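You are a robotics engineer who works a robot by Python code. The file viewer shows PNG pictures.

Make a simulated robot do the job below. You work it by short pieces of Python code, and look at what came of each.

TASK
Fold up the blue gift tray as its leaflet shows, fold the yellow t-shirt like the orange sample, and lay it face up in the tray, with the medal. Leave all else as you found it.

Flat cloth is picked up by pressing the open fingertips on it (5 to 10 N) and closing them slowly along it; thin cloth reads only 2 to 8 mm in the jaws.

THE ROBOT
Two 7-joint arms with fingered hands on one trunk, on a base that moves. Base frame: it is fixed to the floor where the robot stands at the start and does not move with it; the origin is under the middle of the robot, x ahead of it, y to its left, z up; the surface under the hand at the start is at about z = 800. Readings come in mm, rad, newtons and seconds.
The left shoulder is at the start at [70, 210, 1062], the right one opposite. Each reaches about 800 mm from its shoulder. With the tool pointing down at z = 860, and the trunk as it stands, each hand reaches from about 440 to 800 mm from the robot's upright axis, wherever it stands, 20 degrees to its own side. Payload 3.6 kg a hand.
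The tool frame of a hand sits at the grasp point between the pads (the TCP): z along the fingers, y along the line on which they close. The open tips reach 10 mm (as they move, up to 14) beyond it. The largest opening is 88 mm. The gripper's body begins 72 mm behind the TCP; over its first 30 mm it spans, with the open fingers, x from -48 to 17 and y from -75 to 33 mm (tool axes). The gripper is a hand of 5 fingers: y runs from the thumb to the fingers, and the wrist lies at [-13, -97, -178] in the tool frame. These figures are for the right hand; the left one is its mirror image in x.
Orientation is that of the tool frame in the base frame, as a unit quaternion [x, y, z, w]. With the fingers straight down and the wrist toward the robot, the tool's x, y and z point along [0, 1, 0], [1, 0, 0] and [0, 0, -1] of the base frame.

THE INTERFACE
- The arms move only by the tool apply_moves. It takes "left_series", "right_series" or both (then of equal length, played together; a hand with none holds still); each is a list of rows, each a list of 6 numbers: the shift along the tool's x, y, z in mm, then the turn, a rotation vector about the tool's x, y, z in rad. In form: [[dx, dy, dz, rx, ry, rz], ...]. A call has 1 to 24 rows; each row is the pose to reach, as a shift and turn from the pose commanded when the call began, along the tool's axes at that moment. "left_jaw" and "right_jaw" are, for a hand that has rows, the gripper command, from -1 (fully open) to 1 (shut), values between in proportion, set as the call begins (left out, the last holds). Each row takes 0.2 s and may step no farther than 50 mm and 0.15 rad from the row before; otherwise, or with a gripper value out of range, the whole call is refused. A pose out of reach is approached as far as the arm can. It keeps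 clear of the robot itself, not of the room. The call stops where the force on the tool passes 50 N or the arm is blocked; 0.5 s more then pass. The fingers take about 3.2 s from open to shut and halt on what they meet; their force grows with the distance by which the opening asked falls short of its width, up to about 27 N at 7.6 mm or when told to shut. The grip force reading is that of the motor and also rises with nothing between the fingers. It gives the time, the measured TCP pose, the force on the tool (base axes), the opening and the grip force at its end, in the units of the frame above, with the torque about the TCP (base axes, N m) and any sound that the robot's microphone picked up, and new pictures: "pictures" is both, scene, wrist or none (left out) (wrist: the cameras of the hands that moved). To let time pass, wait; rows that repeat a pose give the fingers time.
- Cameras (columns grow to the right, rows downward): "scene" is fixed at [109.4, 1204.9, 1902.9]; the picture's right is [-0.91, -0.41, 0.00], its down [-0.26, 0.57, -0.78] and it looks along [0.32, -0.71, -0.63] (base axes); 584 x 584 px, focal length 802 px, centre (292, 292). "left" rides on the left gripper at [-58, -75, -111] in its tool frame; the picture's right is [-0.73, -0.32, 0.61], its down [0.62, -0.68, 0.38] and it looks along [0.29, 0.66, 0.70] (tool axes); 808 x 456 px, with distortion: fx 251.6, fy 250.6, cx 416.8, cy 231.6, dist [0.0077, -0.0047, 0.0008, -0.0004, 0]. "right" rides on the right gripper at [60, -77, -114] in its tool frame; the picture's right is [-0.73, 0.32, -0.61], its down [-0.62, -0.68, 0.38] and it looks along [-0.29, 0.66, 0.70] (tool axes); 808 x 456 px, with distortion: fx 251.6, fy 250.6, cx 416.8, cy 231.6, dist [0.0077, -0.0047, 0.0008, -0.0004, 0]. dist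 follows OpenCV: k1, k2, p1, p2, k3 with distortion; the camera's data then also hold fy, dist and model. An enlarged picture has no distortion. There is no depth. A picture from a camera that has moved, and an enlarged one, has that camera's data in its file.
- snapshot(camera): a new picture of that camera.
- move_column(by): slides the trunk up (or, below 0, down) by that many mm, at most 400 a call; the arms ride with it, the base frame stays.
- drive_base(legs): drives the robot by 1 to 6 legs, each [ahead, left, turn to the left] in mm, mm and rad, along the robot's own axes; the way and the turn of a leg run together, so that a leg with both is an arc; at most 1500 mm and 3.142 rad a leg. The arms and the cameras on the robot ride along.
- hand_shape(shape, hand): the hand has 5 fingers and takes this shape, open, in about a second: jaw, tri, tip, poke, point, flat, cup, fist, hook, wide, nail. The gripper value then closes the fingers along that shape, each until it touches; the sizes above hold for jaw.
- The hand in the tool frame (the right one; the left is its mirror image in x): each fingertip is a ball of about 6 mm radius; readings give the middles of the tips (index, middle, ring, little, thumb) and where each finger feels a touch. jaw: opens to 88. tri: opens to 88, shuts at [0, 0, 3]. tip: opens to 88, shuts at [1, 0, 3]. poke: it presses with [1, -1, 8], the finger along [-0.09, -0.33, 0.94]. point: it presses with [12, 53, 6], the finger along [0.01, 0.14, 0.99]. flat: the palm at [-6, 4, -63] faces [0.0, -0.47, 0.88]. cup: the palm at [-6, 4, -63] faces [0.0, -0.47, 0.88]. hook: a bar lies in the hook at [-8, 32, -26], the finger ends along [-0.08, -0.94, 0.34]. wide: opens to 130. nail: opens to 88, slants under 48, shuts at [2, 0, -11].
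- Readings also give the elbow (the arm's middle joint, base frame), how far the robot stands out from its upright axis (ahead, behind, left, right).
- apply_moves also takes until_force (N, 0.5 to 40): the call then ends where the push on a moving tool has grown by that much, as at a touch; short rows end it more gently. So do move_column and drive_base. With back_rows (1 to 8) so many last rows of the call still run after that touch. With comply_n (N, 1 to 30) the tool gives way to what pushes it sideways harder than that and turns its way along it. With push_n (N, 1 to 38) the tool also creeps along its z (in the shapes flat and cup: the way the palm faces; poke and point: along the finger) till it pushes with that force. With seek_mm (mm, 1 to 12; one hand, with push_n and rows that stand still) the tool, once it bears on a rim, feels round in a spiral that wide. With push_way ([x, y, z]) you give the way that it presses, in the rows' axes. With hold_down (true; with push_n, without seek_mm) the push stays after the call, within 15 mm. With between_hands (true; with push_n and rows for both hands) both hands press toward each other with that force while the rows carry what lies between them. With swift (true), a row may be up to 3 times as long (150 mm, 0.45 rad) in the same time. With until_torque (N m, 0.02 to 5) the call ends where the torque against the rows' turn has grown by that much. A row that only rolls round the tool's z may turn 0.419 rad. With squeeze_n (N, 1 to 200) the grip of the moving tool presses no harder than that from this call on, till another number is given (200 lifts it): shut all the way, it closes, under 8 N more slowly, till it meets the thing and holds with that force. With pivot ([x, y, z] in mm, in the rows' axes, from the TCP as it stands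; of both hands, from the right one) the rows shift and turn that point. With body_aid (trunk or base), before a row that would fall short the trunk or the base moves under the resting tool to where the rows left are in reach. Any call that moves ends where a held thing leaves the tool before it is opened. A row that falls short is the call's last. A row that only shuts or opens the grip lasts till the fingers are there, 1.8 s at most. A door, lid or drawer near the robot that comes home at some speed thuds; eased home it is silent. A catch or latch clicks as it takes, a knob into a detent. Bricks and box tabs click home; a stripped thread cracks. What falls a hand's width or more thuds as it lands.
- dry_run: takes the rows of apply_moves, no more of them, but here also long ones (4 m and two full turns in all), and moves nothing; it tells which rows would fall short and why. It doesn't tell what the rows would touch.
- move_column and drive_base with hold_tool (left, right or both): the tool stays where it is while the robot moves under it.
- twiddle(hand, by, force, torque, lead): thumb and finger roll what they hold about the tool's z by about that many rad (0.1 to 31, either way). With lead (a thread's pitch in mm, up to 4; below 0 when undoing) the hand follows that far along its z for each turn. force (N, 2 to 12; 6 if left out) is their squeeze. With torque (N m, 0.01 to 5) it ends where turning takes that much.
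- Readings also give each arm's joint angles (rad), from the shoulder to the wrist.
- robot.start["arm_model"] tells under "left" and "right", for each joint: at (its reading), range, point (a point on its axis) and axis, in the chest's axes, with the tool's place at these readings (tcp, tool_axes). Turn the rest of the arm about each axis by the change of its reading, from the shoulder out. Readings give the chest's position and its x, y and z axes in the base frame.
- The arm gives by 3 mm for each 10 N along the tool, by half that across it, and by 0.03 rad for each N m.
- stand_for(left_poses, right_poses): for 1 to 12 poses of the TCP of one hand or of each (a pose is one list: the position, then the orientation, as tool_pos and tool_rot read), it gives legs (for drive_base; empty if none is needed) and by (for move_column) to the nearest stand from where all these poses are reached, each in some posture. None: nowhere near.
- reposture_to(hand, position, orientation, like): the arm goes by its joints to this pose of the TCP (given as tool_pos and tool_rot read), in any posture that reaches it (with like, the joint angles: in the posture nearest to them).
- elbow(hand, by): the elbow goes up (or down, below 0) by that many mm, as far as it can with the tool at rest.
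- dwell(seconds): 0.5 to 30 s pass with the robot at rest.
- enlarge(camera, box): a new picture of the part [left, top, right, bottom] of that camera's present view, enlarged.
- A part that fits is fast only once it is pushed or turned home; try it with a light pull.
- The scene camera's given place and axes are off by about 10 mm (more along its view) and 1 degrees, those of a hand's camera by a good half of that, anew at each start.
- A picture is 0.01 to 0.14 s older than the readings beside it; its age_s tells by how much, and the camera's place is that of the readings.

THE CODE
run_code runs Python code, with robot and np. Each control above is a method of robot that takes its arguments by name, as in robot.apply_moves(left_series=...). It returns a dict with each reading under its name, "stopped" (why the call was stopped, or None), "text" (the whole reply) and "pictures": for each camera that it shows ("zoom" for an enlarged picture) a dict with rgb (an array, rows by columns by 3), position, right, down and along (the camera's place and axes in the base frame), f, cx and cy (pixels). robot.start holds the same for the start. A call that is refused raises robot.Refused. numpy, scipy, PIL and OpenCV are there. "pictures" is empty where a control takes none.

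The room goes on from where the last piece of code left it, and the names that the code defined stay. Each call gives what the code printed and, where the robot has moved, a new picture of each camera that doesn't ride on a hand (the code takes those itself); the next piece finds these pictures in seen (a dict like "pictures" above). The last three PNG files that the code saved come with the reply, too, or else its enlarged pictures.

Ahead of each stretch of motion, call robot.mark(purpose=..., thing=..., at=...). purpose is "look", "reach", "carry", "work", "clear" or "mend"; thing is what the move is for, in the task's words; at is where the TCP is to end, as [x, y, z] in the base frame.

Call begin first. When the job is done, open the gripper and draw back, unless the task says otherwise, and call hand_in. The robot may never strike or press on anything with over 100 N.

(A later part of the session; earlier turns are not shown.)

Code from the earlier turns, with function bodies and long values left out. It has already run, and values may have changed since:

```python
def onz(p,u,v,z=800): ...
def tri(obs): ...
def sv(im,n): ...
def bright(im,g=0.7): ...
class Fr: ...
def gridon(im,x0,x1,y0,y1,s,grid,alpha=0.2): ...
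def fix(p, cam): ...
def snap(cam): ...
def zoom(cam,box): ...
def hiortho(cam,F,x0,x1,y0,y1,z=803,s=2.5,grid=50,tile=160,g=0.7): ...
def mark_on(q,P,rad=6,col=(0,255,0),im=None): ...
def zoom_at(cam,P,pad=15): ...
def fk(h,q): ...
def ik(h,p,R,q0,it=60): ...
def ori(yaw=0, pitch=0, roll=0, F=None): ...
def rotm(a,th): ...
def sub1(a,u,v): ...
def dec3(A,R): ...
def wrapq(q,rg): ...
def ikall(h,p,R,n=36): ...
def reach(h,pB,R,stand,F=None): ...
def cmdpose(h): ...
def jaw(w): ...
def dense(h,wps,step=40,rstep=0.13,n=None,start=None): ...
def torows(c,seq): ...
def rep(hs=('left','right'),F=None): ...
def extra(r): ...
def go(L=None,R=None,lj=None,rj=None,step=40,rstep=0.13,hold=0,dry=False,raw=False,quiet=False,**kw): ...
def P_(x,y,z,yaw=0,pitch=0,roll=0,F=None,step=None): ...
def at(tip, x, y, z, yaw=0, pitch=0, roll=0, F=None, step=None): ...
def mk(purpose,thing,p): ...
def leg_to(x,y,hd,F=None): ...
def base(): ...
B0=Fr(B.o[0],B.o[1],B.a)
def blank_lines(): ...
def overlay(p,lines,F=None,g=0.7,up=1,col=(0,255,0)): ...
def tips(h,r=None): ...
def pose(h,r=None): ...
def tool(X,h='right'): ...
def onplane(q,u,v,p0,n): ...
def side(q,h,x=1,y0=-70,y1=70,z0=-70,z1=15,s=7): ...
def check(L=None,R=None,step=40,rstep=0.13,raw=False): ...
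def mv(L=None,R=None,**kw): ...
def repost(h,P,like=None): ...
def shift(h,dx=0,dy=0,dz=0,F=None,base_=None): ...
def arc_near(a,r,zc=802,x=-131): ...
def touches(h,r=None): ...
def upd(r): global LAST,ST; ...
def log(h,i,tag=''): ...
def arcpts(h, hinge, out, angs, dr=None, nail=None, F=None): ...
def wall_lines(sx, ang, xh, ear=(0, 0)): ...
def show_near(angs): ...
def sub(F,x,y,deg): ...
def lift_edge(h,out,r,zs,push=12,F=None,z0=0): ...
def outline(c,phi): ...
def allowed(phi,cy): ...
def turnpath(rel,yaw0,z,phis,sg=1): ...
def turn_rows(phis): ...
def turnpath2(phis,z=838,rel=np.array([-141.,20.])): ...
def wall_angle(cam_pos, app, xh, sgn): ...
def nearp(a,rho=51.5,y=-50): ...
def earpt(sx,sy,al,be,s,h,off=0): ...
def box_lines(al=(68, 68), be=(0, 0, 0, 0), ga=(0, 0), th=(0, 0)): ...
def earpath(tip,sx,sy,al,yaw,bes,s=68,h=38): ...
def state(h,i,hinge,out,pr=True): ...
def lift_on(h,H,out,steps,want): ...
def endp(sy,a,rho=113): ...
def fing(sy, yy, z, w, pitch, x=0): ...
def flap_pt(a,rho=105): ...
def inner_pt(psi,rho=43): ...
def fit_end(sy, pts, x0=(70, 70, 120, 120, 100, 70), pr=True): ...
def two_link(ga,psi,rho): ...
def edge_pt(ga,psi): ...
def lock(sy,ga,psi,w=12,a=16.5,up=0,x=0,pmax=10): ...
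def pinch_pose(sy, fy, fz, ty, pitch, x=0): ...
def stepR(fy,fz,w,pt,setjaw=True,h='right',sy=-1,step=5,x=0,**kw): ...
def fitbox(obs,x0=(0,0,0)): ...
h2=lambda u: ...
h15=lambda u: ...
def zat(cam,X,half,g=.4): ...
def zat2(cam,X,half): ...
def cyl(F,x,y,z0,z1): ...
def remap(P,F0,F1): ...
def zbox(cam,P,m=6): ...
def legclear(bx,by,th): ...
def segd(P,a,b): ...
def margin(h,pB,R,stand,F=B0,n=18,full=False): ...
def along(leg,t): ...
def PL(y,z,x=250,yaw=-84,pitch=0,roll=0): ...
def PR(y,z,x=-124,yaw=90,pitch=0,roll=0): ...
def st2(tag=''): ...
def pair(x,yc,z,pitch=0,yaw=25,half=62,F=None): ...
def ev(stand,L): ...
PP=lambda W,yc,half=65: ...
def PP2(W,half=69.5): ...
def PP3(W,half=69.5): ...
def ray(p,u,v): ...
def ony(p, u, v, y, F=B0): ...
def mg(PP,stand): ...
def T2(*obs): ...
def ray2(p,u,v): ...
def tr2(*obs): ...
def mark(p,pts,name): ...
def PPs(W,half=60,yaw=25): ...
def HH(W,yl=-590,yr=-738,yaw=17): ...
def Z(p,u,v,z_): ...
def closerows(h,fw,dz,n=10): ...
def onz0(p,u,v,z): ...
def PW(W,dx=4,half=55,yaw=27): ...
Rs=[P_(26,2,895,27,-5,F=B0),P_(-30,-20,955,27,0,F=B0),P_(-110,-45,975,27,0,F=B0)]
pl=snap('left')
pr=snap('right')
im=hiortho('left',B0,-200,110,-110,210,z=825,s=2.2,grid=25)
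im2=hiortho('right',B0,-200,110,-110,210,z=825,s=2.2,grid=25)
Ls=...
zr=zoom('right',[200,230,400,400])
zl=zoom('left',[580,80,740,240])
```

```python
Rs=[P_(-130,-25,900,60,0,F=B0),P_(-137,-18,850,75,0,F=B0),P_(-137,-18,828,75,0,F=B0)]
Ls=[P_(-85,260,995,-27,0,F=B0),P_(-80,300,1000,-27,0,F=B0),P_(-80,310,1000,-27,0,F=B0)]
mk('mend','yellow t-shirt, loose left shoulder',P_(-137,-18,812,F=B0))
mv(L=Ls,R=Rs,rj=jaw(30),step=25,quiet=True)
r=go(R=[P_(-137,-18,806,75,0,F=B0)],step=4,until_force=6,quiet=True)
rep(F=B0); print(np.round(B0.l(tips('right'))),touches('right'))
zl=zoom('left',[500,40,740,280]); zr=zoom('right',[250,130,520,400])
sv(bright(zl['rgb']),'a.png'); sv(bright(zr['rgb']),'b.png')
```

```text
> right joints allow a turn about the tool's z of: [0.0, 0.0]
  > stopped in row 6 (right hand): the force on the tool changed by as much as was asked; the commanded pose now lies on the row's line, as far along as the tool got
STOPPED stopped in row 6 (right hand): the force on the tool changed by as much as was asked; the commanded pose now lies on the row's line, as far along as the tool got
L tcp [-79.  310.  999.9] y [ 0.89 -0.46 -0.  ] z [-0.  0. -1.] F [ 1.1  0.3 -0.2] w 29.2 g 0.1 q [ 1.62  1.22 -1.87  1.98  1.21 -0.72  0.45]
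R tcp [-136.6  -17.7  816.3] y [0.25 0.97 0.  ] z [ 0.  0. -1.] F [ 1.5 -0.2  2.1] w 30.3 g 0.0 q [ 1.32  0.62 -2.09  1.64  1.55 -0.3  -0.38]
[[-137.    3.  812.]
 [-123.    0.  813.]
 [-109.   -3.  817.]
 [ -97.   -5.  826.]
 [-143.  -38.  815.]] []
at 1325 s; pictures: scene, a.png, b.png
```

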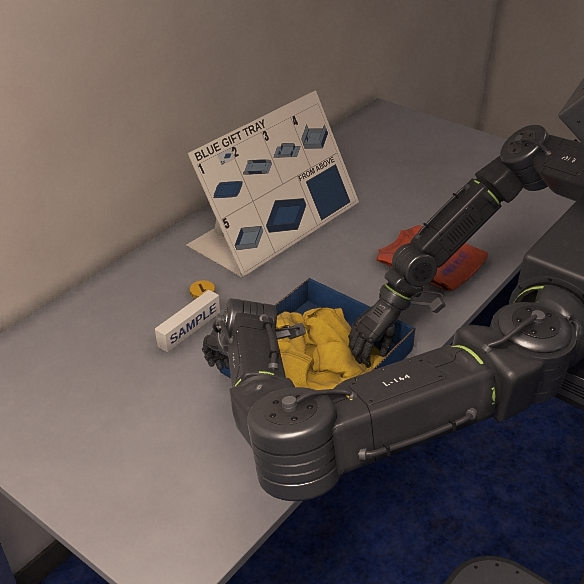

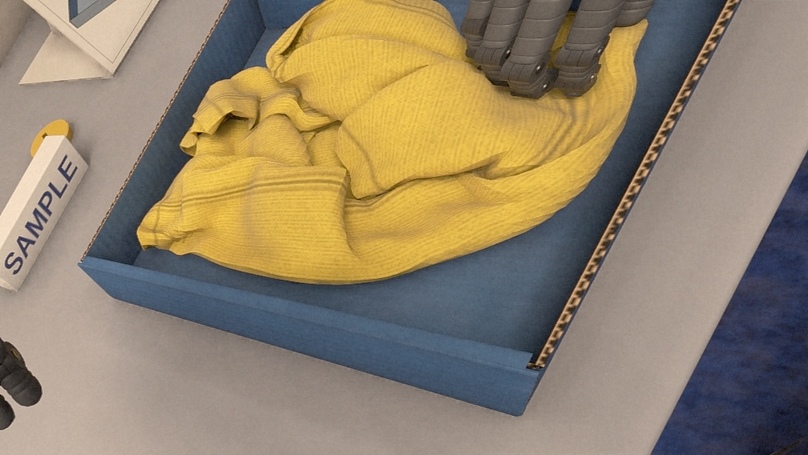

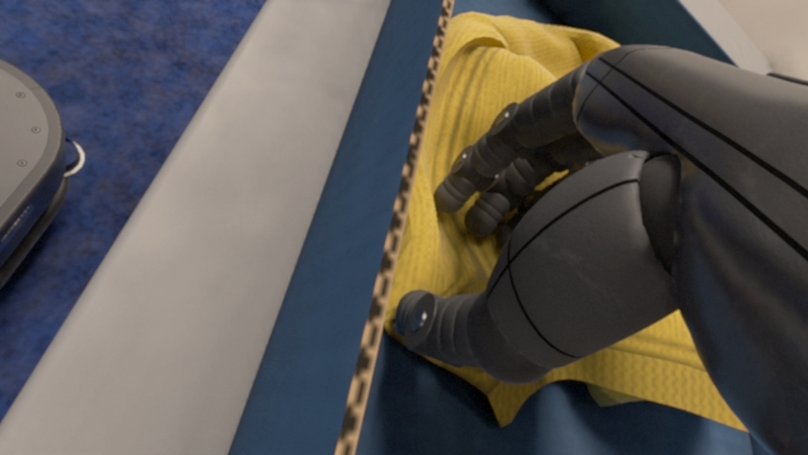

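```python
T=P_(-137,-18,814,75,-6,F=B0)
mk('mend','yellow t-shirt, pinch left shoulder',T)
go(R=[T]*5,raw=True,push_n=7,quiet=True)
print(np.round(B0.l(tips('right'))),np.round(LAST['right_ft_force'],1))
p,Rr=cmdpose('right')
go(R=[(p,Rr)]*9,raw=True,rj=1,push_n=7,quiet=True)
rep(F=B0); print(np.round(B0.l(tips('right'))),touches('right'))
zl=zoom('left',[540,40,780,280]); zr=zoom('right',[250,130,520,400])
sv(bright(zl['rgb']),'a.png'); sv(bright(zr['rgb']),'b.png')
```

```text
[[-137.    3.  814.]
 [-123.   -1.  813.]
 [-109.   -4.  818.]
 [ -97.   -7.  827.]
 [-142.  -38.  811.]] [ 1.1 -1.3  9.8]
L tcp [ -79.5  310.2 1000.2] y [ 0.89 -0.46 -0.  ] z [-0.  0. -1.] F [0.5 0.4 0.3] w 29.2 g 0.1 q [ 1.62  1.22 -1.87  1.98  1.21 -0.72  0.44]
R tcp [-136.8  -17.8  814.8] y [0.26 0.96 0.1 ] z [ 0.03  0.1  -0.99] F [2.3 0.5 7.6] w 0.0 g 26.9 q [ 1.22  0.68 -2.    1.62  1.71 -0.26 -0.63]
[[-143.  -23.  814.]
 [-128.  -18.  812.]
 [-115.  -24.  814.]
 [-103.  -28.  825.]
 [-135.  -17.  817.]] []
at 1329 s; pictures: scene, a.png, b.png
```

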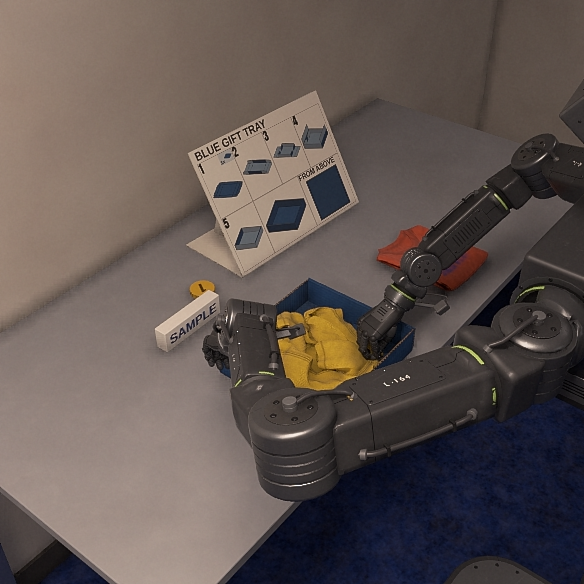

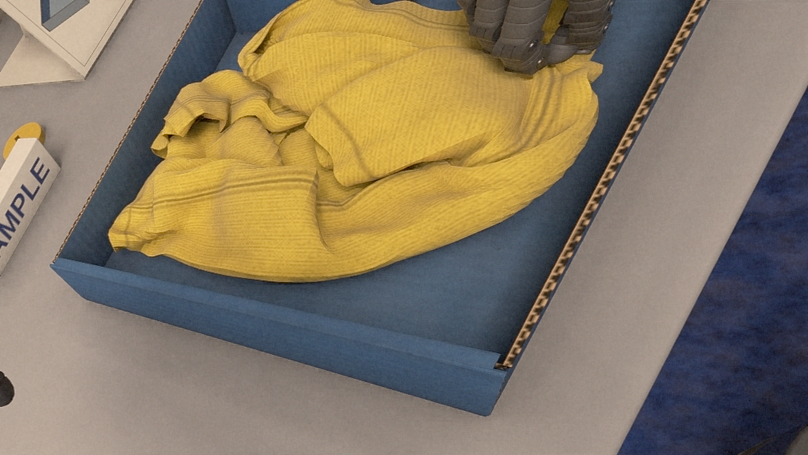

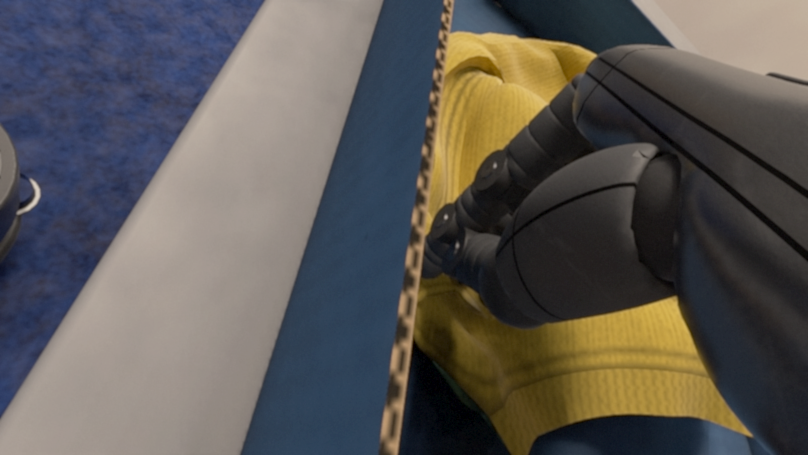

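```python
Rs=[P_(-134,-14,850,72,-4,F=B0),P_(-120,2,890,66,0,F=B0),P_(-95,32,922,60,0,F=B0),P_(-65,65,935,55,0,F=B0)]
mk('mend','yellow t-shirt, fold left shoulder over',P_(48,142,850,F=B0))
mv(R=Rs,step=14,quiet=True); rep(F=B0)
zl=zoom('left',[440,10,740,300]); pr=snap('right')
sv(bright(zl['rgb']),'a.png'); sv(bright(pr['rgb']),'b.png')
z1=zoom('scene',[215,250,425,460]); sv(bright(z1['rgb']),'c.png')
```

```text
L tcp [ -79.1  310.3 1000. ] y [ 0.89 -0.46 -0.  ] z [-0.  0. -1.] F [0.9 0.8 0.2] w 29.2 g 0.1 q [ 1.62  1.22 -1.87  1.98  1.21 -0.72  0.45]
R tcp [-65.4  64.4 934.8] y [0.57 0.82 0.  ] z [-0.    0.01 -1.  ] F [ 0.8  0.1 -1.8] w 0.0 g 2.7 q [ 1.47  0.46 -1.89  1.64  1.18 -0.6   0.44]
at 1333 s; pictures: scene, a.png, b.png, c.png
```

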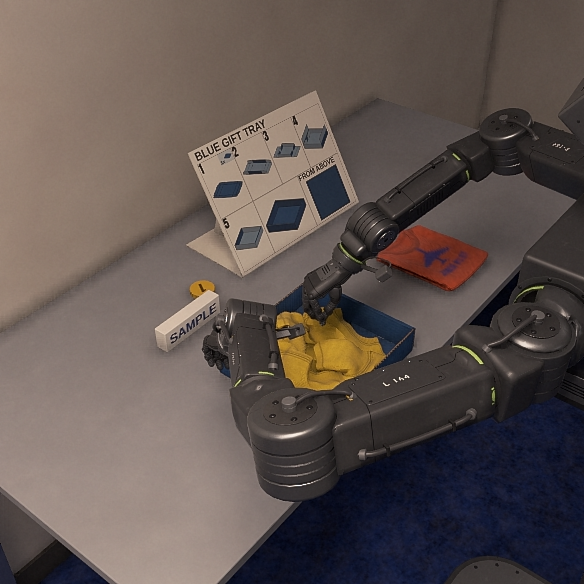

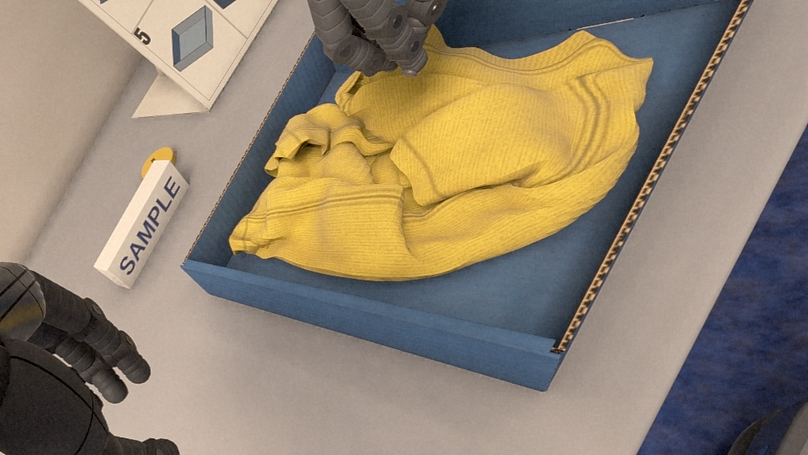

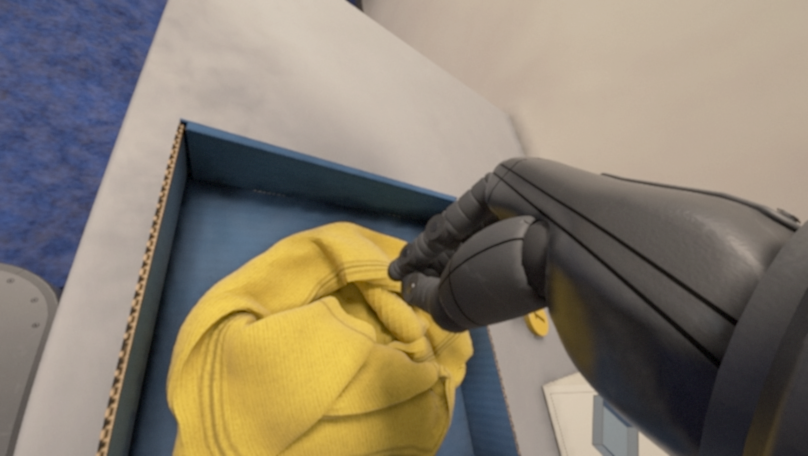

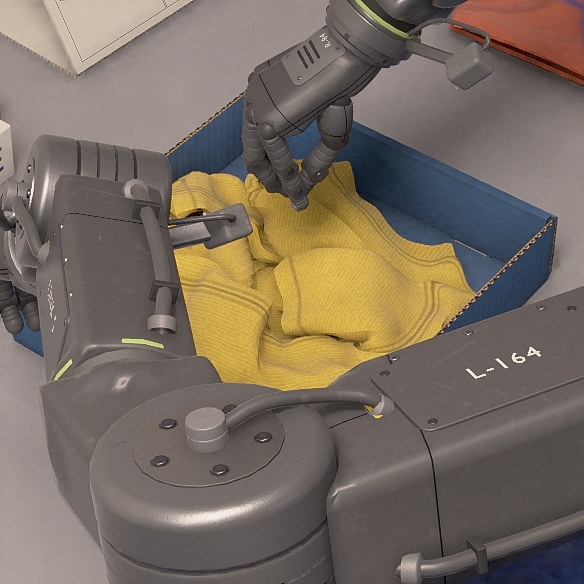

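```python
pl=snap('left')
im=hiortho('left',B0,-200,110,-110,210,z=812,s=2.2,grid=25); im2=hiortho('scene',B0,-200,110,-110,210,z=812,s=2.2,grid=25)
sv(np.hstack([im,im2]),'c.png')
print(tr2((zl,653,59),(z1,476,293)), tr2((zl,582,31),(z1,450,244)))
zl2=zoom('left',[620,10,780,150]); sv(bright(zl2['rgb']),'a.png')
```

```text
(array([-149.,  -39.,  815.]), [1.1, 1.1]) (array([-108.,  -67.,  820.]), [0.6, 0.6])
at 1333 s; pictures: c.png, a.png
```

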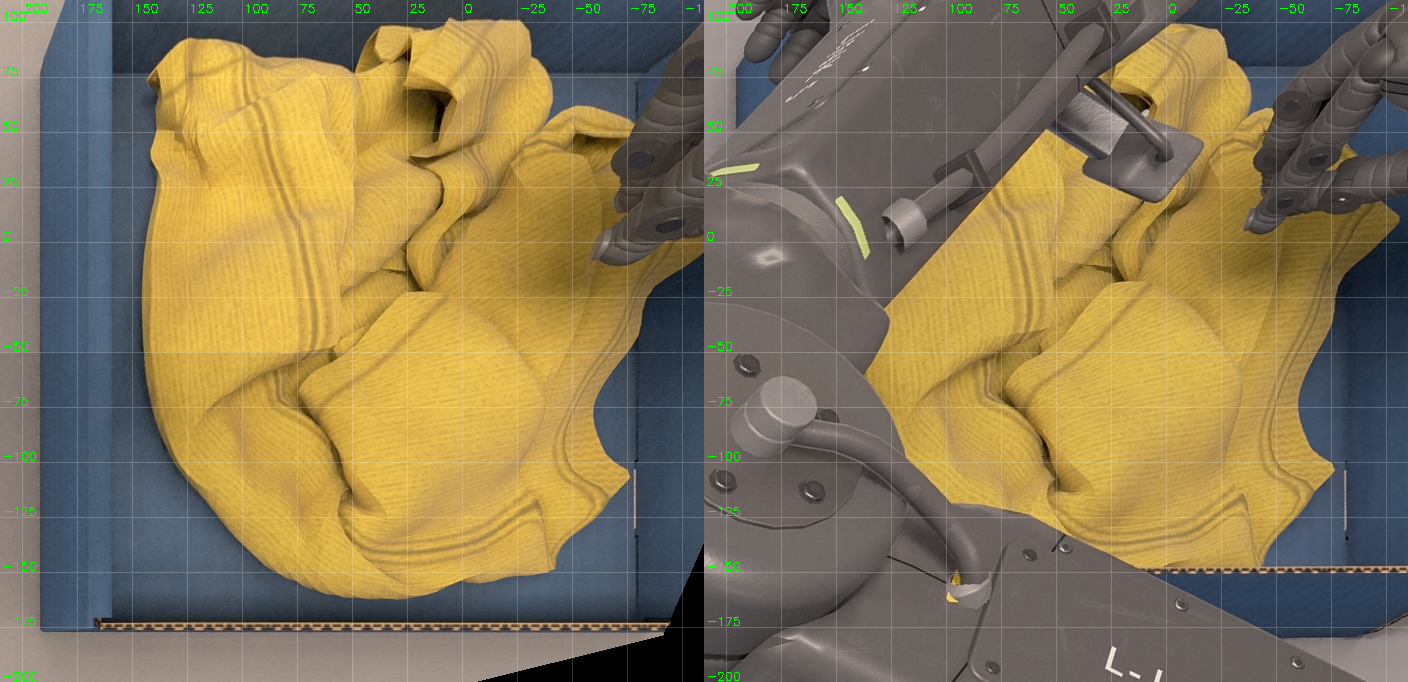

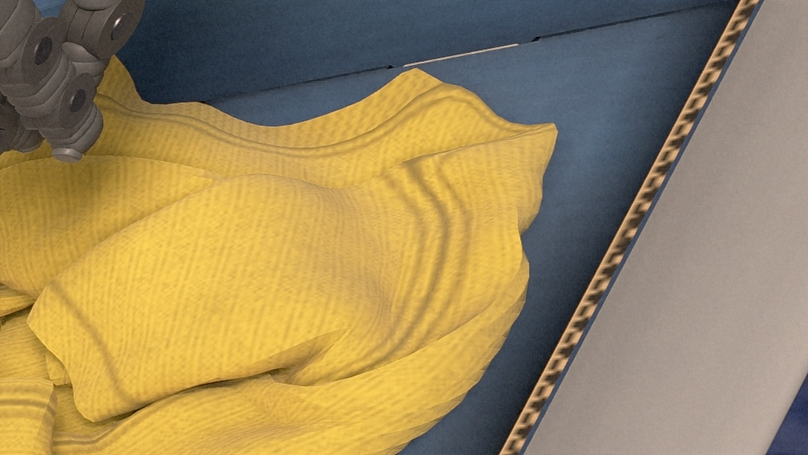

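```python
for yw in [86,80,75]:
    c=np.array([-139,-35])+33*np.array([np.cos(np.radians(yw)),np.sin(np.radians(yw))])
    Rs=[P_(-110,25,900,70,-5,F=B0),P_(c[0],c[1],855,yw,-10,F=B0),P_(c[0],c[1],812,yw,-10,F=B0)]
    ok=check(None,Rs,25,0.13,False); print(yw,c,ok)
    if ok[0]: break
Rs[-1]=P_(c[0],c[1],830,yw,-10,F=B0)
mk('mend','yellow t-shirt, loose left shoulder',P_(c[0],c[1],815,F=B0))
mv(R=Rs,rj=jaw(54),step=22,quiet=True)
r=go(R=[P_(c[0],c[1],808,yw,-10,F=B0)],step=4,until_force=7,quiet=True)
rep(F=B0); print(np.round(B0.l(tips('right'))),touches('right'))
zl=zoom('left',[540,20,780,260]); zr=zoom('right',[250,130,520,400])
sv(bright(zl['rgb']),'a.png'); sv(bright(zr['rgb']),'b.png')
```

```text
86 [-136.69803637   -2.08038634] (True, 'every row is in reach')
  > right joints allow a turn about the tool's z of: [0.175, -2.443]
  > stopped in row 5 (right hand): the force on the tool changed by as much as was asked; the commanded pose now lies on the row's line, as far along as the tool got
STOPPED stopped in row 5 (right hand): the force on the tool changed by as much as was asked; the commanded pose now lies on the row's line, as far along as the tool got
L tcp [-78.6 310.  999.7] y [ 0.89 -0.46 -0.  ] z [-0.  0. -1.] F [0.8 1.2 0. ] w 29.2 g 0.1 q [ 1.62  1.22 -1.87  1.98  1.21 -0.72  0.44]
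R tcp [-135.4   -2.4  820.6] y [0.07 0.98 0.17] z [ 0.01  0.17 -0.99] F [ 0.2 -0.3  0.7] w 55.1 g 0.0 q [ 1.08  0.66 -1.76  1.52  2.01 -0.48 -1.15]
[[-138.   31.  822.]
 [-125.   30.  822.]
 [-110.   29.  826.]
 [ -98.   28.  836.]
 [-137.  -35.  813.]] []
at 1336 s; pictures: scene, a.png, b.png
```

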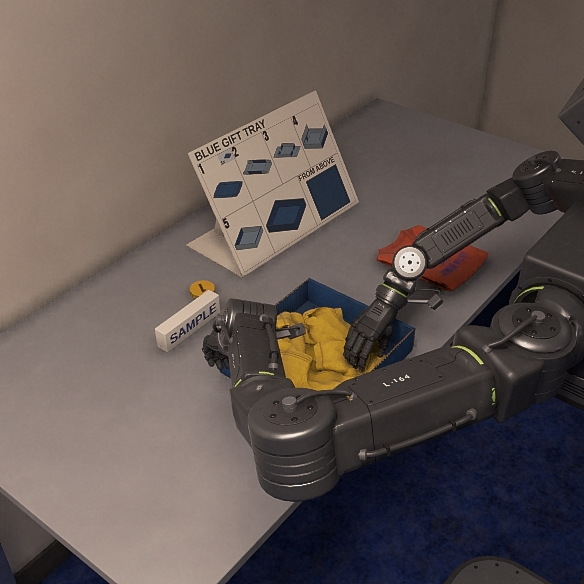

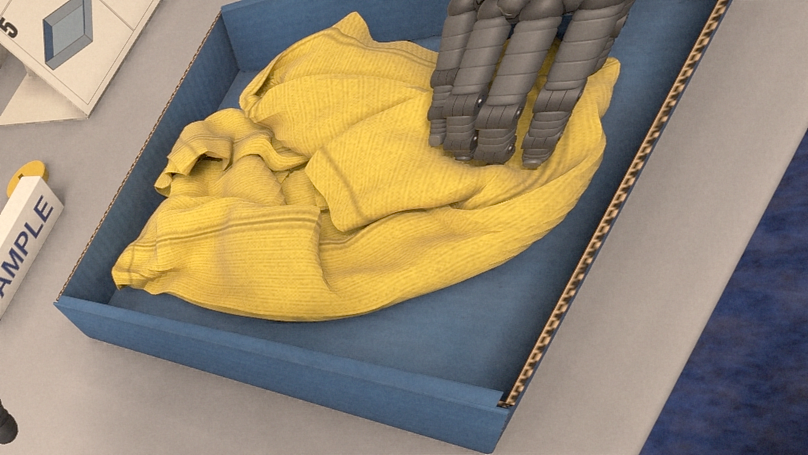

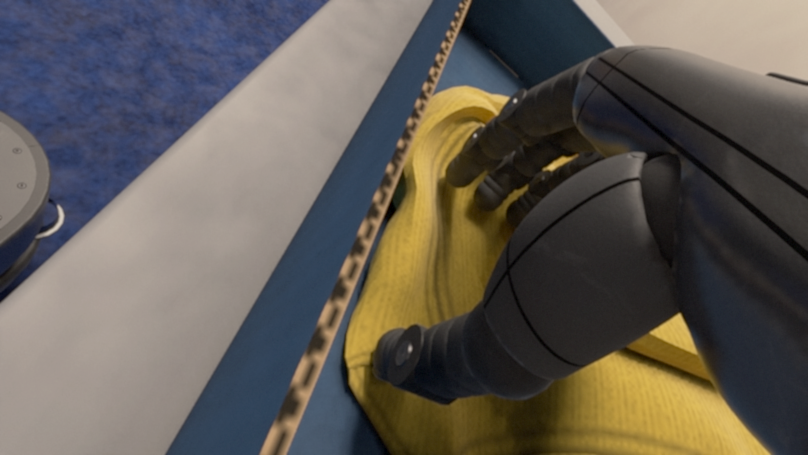

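```python
T=P_(-136,-2.5,814,86,-4,F=B0)
mk('mend','yellow t-shirt, pinch left shoulder',T)
go(R=[T]*3,raw=True,quiet=True)
print(np.round(B0.l(tips('right'))),np.round(LAST['right_ft_force'],1))
p,Rr=cmdpose('right')
yv=Rr.as_matrix()[:,1].copy(); yv[2]=0
rows=[(p+np.array([0,0,-3*min(1,(i+1)/9)])-yv*8*min(1,(i+1)/9),Rr) for i in range(13)]
go(R=rows,raw=True,rj=1,quiet=True)
rep(F=B0); print(np.round(B0.l(tips('right'))),touches('right'))
zl=zoom('left',[540,20,780,260]); zr=zoom('right',[250,130,520,400])
sv(bright(zl['rgb']),'a.png'); sv(bright(zr['rgb']),'b.png')
```

```text
[[-139.   31.  815.]
 [-126.   30.  815.]
 [-111.   30.  819.]
 [ -99.   30.  829.]
 [-139.  -36.  811.]] [1.3 0.6 7.5]
L tcp [ -79.6  310.8 1000.1] y [ 0.89 -0.46 -0.  ] z [-0.  0. -1.] F [0.6 0.7 0. ] w 29.2 g 0.0 q [ 1.62  1.22 -1.87  1.98  1.21 -0.72  0.44]
R tcp [-136.4   -8.1  815.6] y [0.07 0.99 0.08] z [ 0.01  0.08 -1.  ] F [1.1 3.9 9.1] w 0.0 g 26.4 q [ 1.13  0.64 -1.82  1.53  1.87 -0.49 -0.99]
[[-141.   -9.  814.]
 [-127.  -10.  812.]
 [-113.  -10.  816.]
 [-102.  -11.  825.]
 [-138.  -24.  812.]] []
at 1342 s; pictures: scene, a.png, b.png
```

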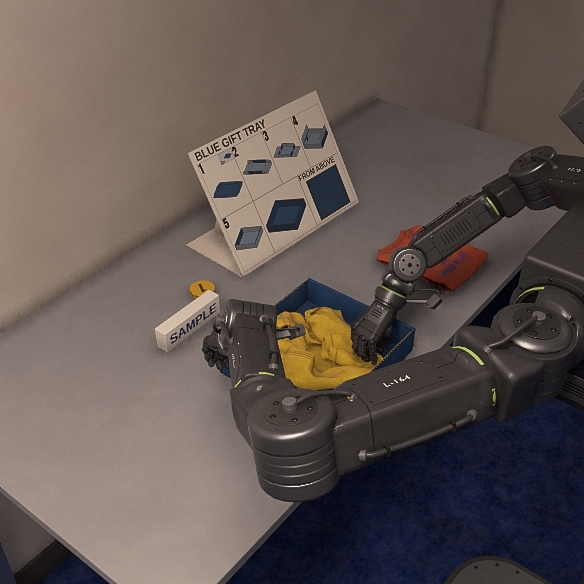

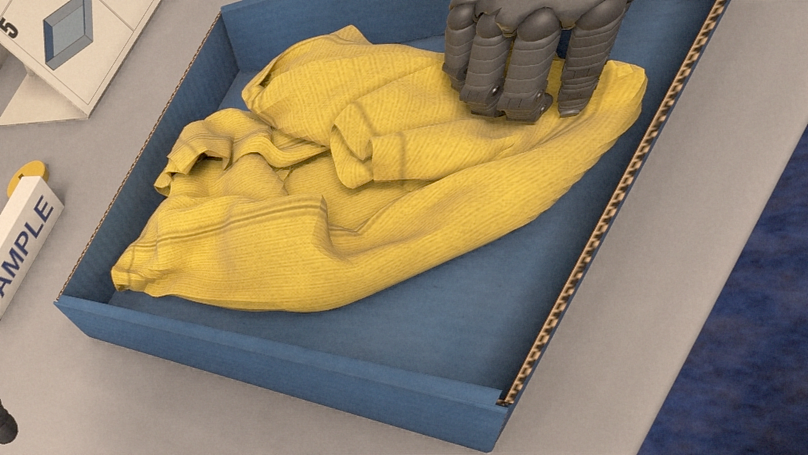

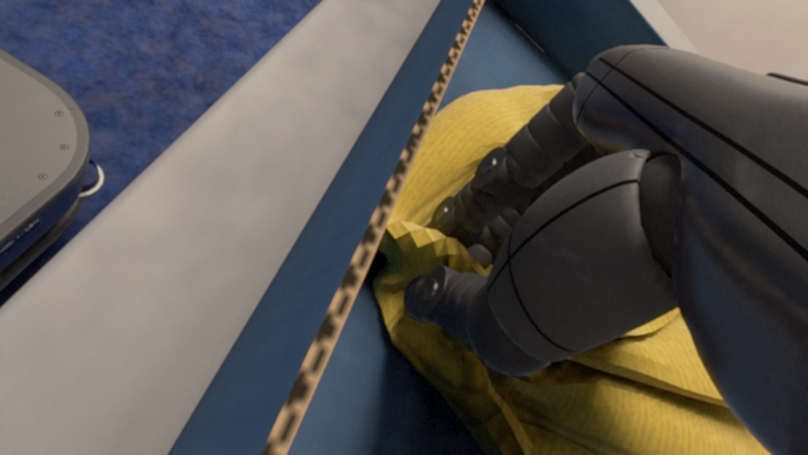

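```python
mk('mend','yellow t-shirt, fold left shoulder over',P_(48,142,850,F=B0))
mv(R=[P_(-134,-6,840,84,-3,F=B0),P_(-127,2,868,80,-2,F=B0)],step=10,quiet=True)
print(LAST['right_grip_force'],LAST['right_grip_width'])
if LAST['right_grip_force']>15:
    mv(R=[P_(-108,22,900,72,0,F=B0),P_(-72,58,922,62,0,F=B0)],step=14,quiet=True)
rep(F=B0)
zl=zoom('left',[440,10,740,300]); pr=snap('right')
sv(bright(zl['rgb']),'a.png'); sv(bright(pr['rgb']),'b.png')
z1=zoom('scene',[215,250,425,460]); sv(bright(z1['rgb']),'c.png')
```

```text
26.8 0.0
L tcp [-79.  310.4 999.9] y [ 0.89 -0.46 -0.  ] z [-0.  0. -1.] F [0.3 0.8 0.2] w 29.2 g 0.1 q [ 1.62  1.22 -1.87  1.98  1.21 -0.72  0.45]
R tcp [-71.7  58.5 922.4] y [ 0.46  0.89 -0.  ] z [-0.01 -0.   -1.  ] F [ 0.2  0.4 -0.9] w 0.0 g 26.9 q [ 1.51  0.44 -1.98  1.61  1.37 -0.5   0.19]
at 1346 s; pictures: scene, a.png, b.png, c.png
```

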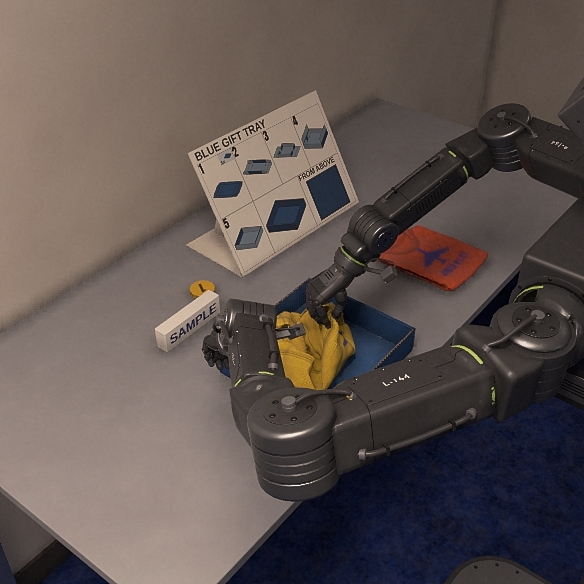

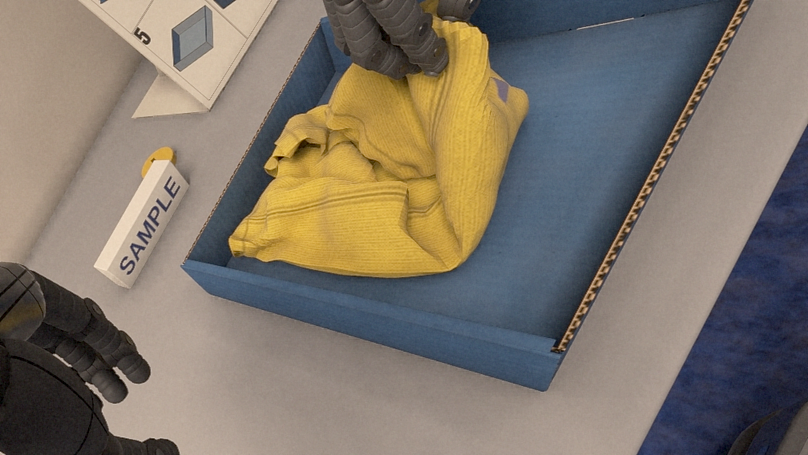

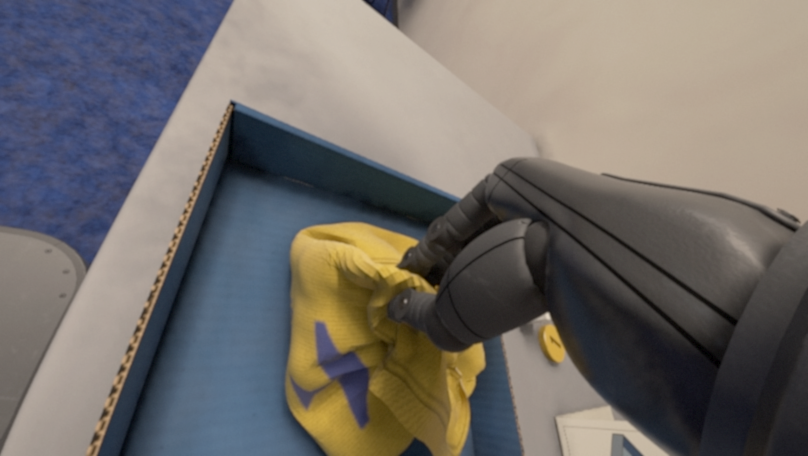

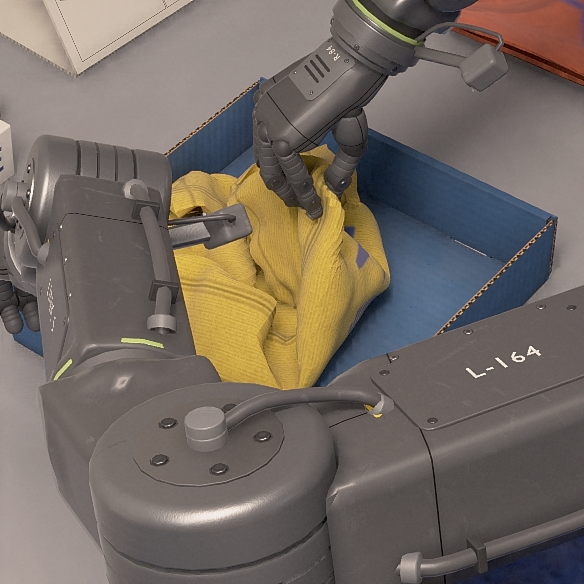

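```python
im=hiortho('left',B0,-200,110,-110,210,z=810,s=2.2,grid=25); im2=hiortho('right',B0,-200,110,-110,210,z=810,s=2.2,grid=25)
sv(np.hstack([im,im2]),'c.png')
zr=zoom('right',[250,190,520,456]); sv(bright(zr['rgb']),'a.png')
print(tr2((zl,455,270),(pr,296,237)), tr2((zl,528,100),(z1,390,278)))
```

```text
(array([-107.,  121.,  806.]), [0.7, 0.7]) (array([-103.,    1.,  833.]), [0.7, 0.7])
at 1346 s; pictures: c.png, a.png
```

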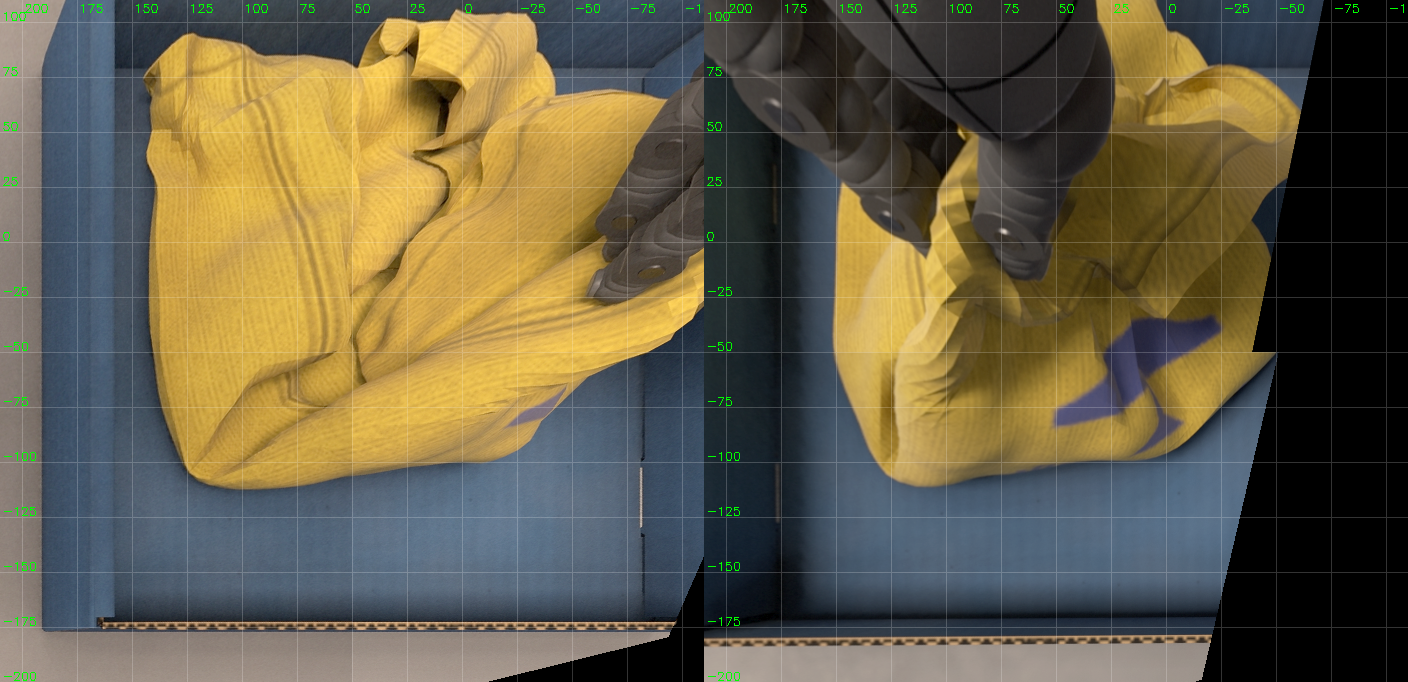

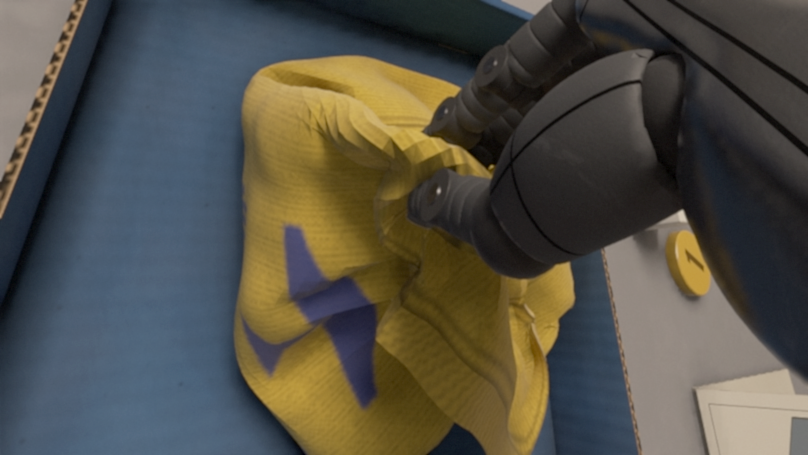

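```python
Rs=[P_(-40,95,915,45,0,F=B0),P_(-5,125,890,28,0,F=B0),P_(22,140,860,16,0,F=B0),P_(30,142,846,12,0,F=B0)]
mk('mend','yellow t-shirt, fold left shoulder over',Rs[-1])
mv(R=Rs,step=14,quiet=True); rep(F=B0)
zl=zoom('left',[420,10,740,320]); pr=snap('right')
sv(bright(zl['rgb']),'a.png'); sv(bright(pr['rgb']),'b.png')
z1=zoom('scene',[215,250,425,460]); sv(bright(z1['rgb']),'c.png')
```

```text
L tcp [ -79.1  310.5 1000. ] y [ 0.89 -0.46 -0.  ] z [-0.  0. -1.] F [0.6 0.7 0.3] w 29.2 g 0.1 q [ 1.62  1.22 -1.87  1.98  1.2  -0.72  0.45]
R tcp [ 30.2 141.6 845.7] y [0.98 0.2  0.  ] z [ 0. -0. -1.] F [ 0.5  0.1 -0.1] w 0.0 g 26.9 q [ 1.16 -0.11 -1.71  0.79  0.72 -0.82  1.09]
at 1349 s; pictures: scene, a.png, b.png, c.png
```

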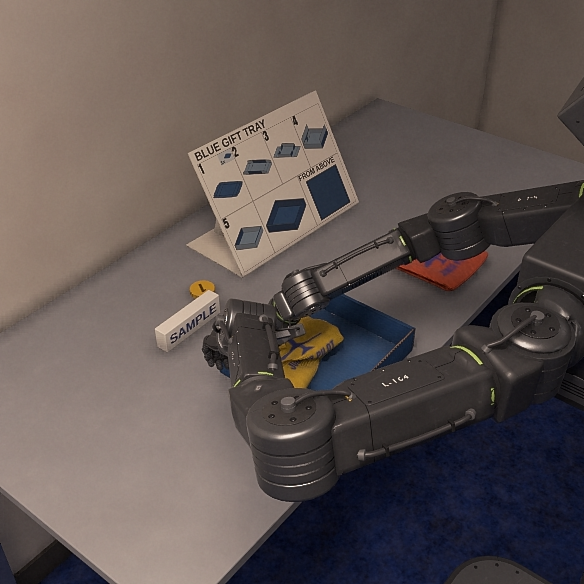

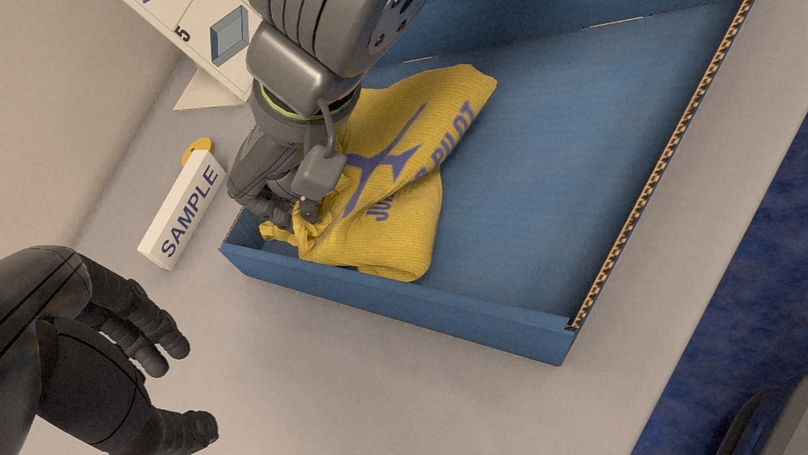

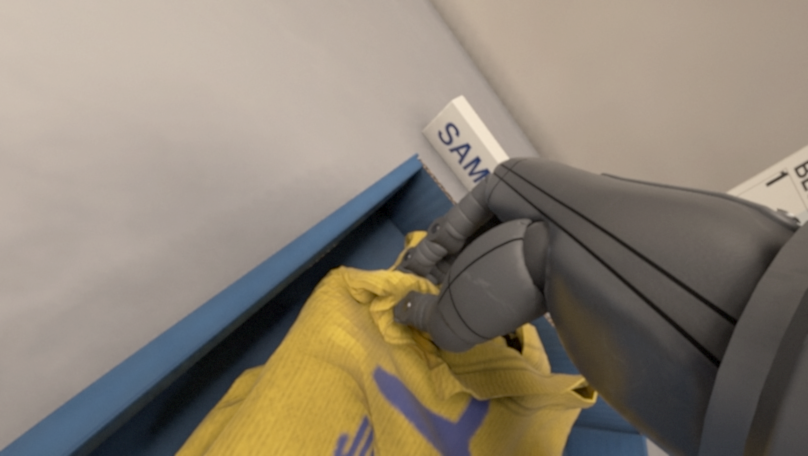

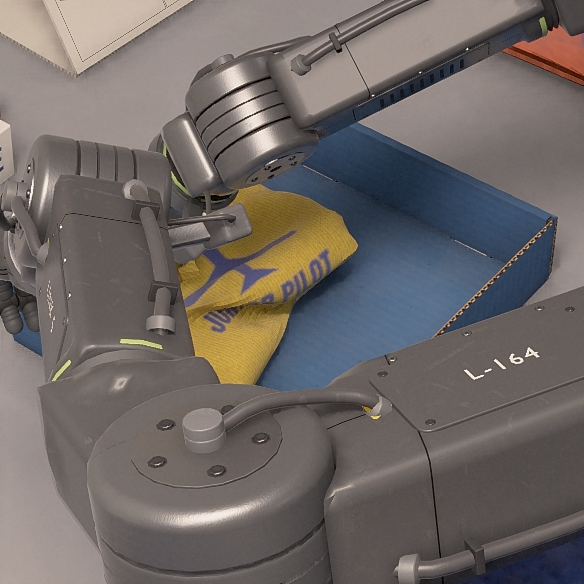

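```python
T=P_(32,142,843,12,-6,F=B0)
mk('clear','yellow t-shirt',P_(-110,-30,990,F=B0))
go(R=[T]*6,raw=True,rj=jaw(32),quiet=True)
mv(R=[P_(34,142,895,12,-4,F=B0),P_(-20,80,960,20,0,F=B0),P_(-110,-40,990,27,0,F=B0)],L=[P_(-79,310,1000,-27,0,F=B0),P_(-90,290,1000,-27,0,F=B0),P_(-110,200,1000,-27,0,F=B0)],step=25,quiet=True); rep(F=B0)
pl=snap('left'); pr=snap('right')
im=hiortho('left',B0,-200,110,-110,210,z=825,s=2.2,grid=25); im2=hiortho('right',B0,-200,110,-110,210,z=825,s=2.2,grid=25)
sv(np.hstack([im,im2]),'c.png')
zl=zoom('left',[400,60,700,300]); zr=zoom('right',[170,100,470,380])
sv(bright(zl['rgb']),'a.png'); sv(bright(zr['rgb']),'b.png')
```

```text
L tcp [-109.7  199.6 1000.4] y [ 0.89 -0.46 -0.  ] z [-0.  0. -1.] F [0.9 0.9 0.5] w 29.2 g 0.1 q [ 1.56  1.   -1.83  2.16  0.9  -0.91  0.93]
R tcp [-110.5  -40.7  989.5] y [0.89 0.46 0.  ] z [-0.    0.01 -1.  ] F [ 1.   0.6 -0.8] w 33.7 g 0.1 q [ 1.28  0.84 -1.54  2.12  0.8  -1.09  0.96]
at 1354 s; pictures: scene, c.png, a.png, b.png
```

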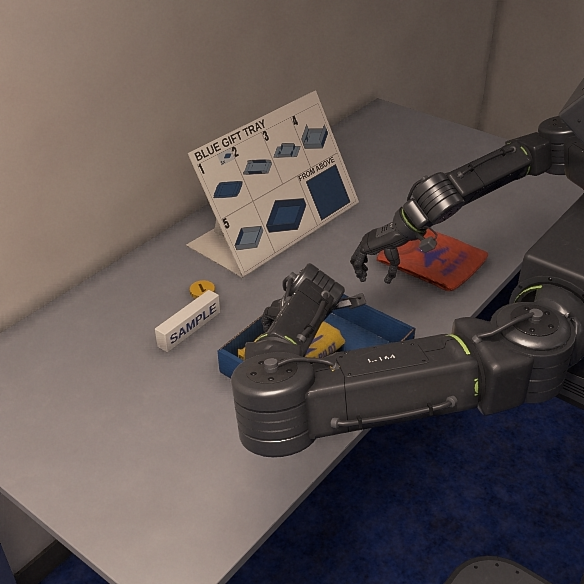

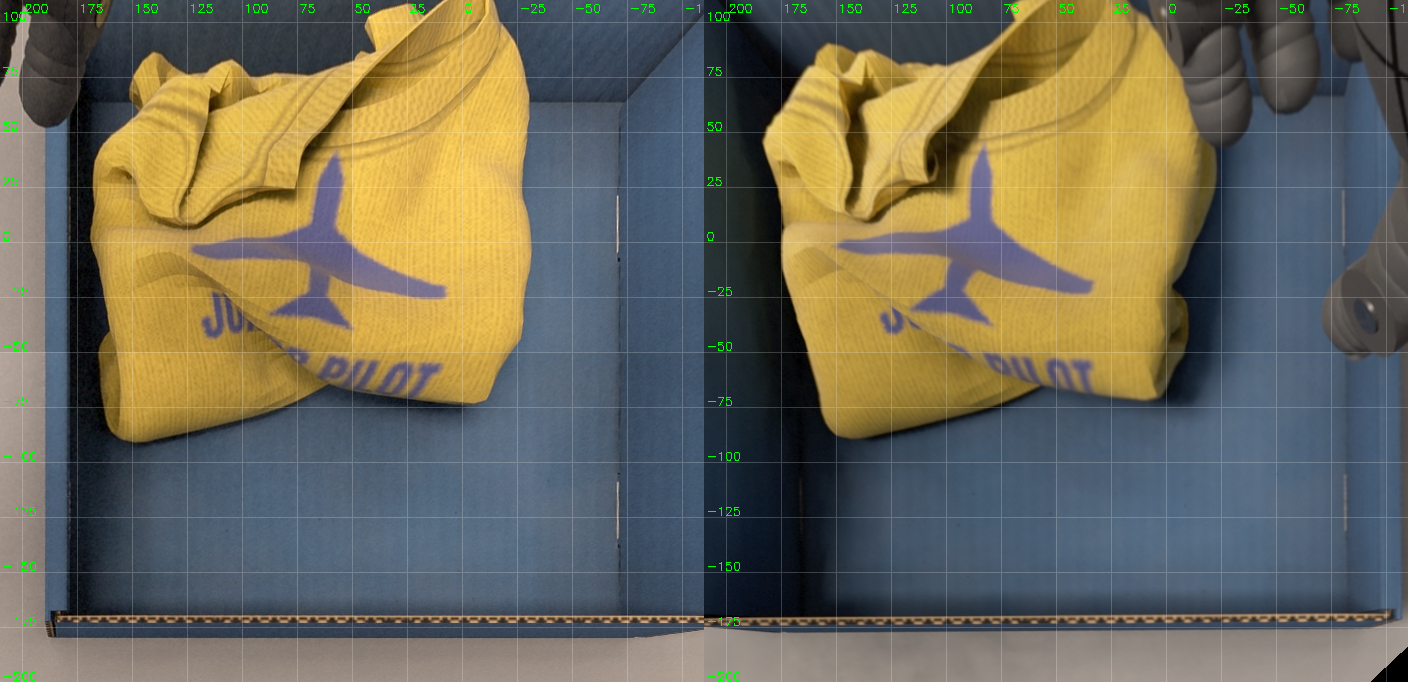

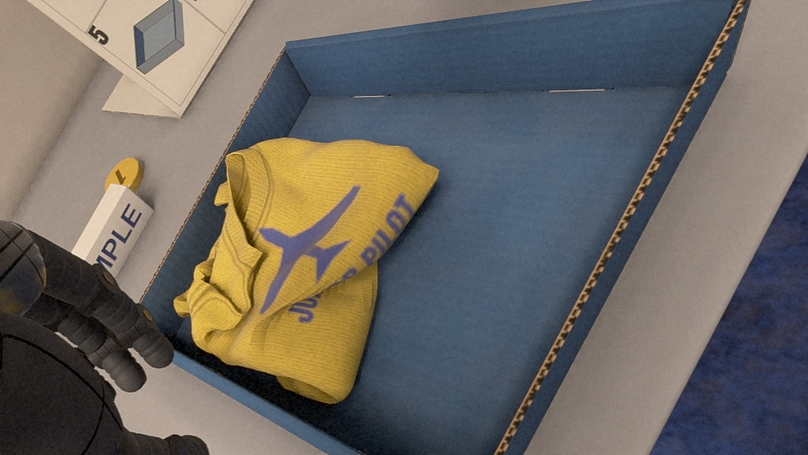

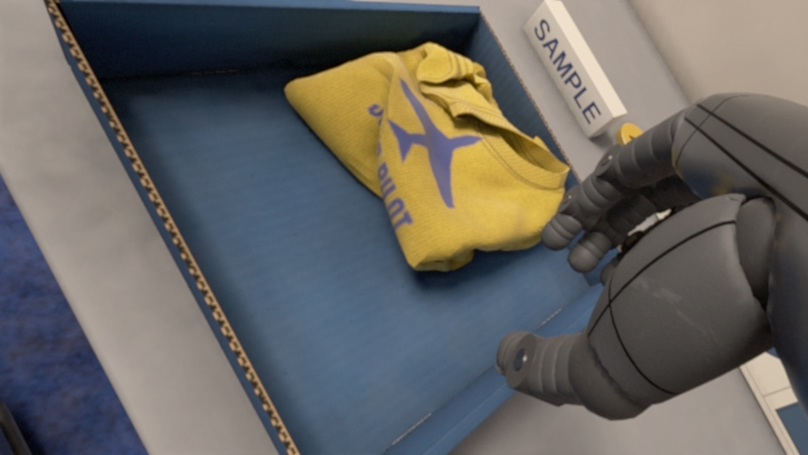

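```python
print('R fold top',tr2((zl,438,172),(zr,415,270)))
print('L fold',tr2((zl,345,399),(zr,286,90)))
print('nose',tr2((zl,260,229),(zr,481,139)))
print('Rwing',tr2((zl,358,188),(zr,452,208)))
print('Lwing',tr2((zl,262,312),(zr,401,80)))
print('tailR',tr2((zl,349,241),(zr,405,162)))
print('J',tr2((zl,305,320),(zr,371,110)))
print('Rcollar',tr2((zl,226,155),(zr,570,168)))
print('Lcollar',tr2((zl,262,250),(zr,452,115)))
print('LU',tr2((zl,248,305),(zr,418,75)))
zl2=zoom('left',[420,130,600,290]); zr2=zoom('right',[200,110,400,290])
sv(bright(zl2['rgb']),'a.png'); sv(bright(zr2['rgb']),'b.png')
```

```text
R fold top (array([-78.,   1., 840.]), [1.0, 1.0])
L fold (array([-86., 153., 818.]), [1.5, 1.5])
nose (array([ 14.,  70., 855.]), [0.7, 0.7])
Rwing (array([-41.,  26., 855.]), [1.6, 1.6])
Lwing (array([-25., 128., 856.]), [0.5, 0.5])
tailR (array([-57.,  66., 858.]), [1.3, 1.3])
J (array([-46., 119., 837.]), [0.1, 0.1])
Rcollar (array([ 74.,  19., 868.]), [0.9, 0.9])
Lcollar (array([ -7.,  89., 866.]), [0.1, 0.1])
LU (array([-14., 128., 860.]), [1.5, 1.5])
at 1354 s; pictures: a.png, b.png
```

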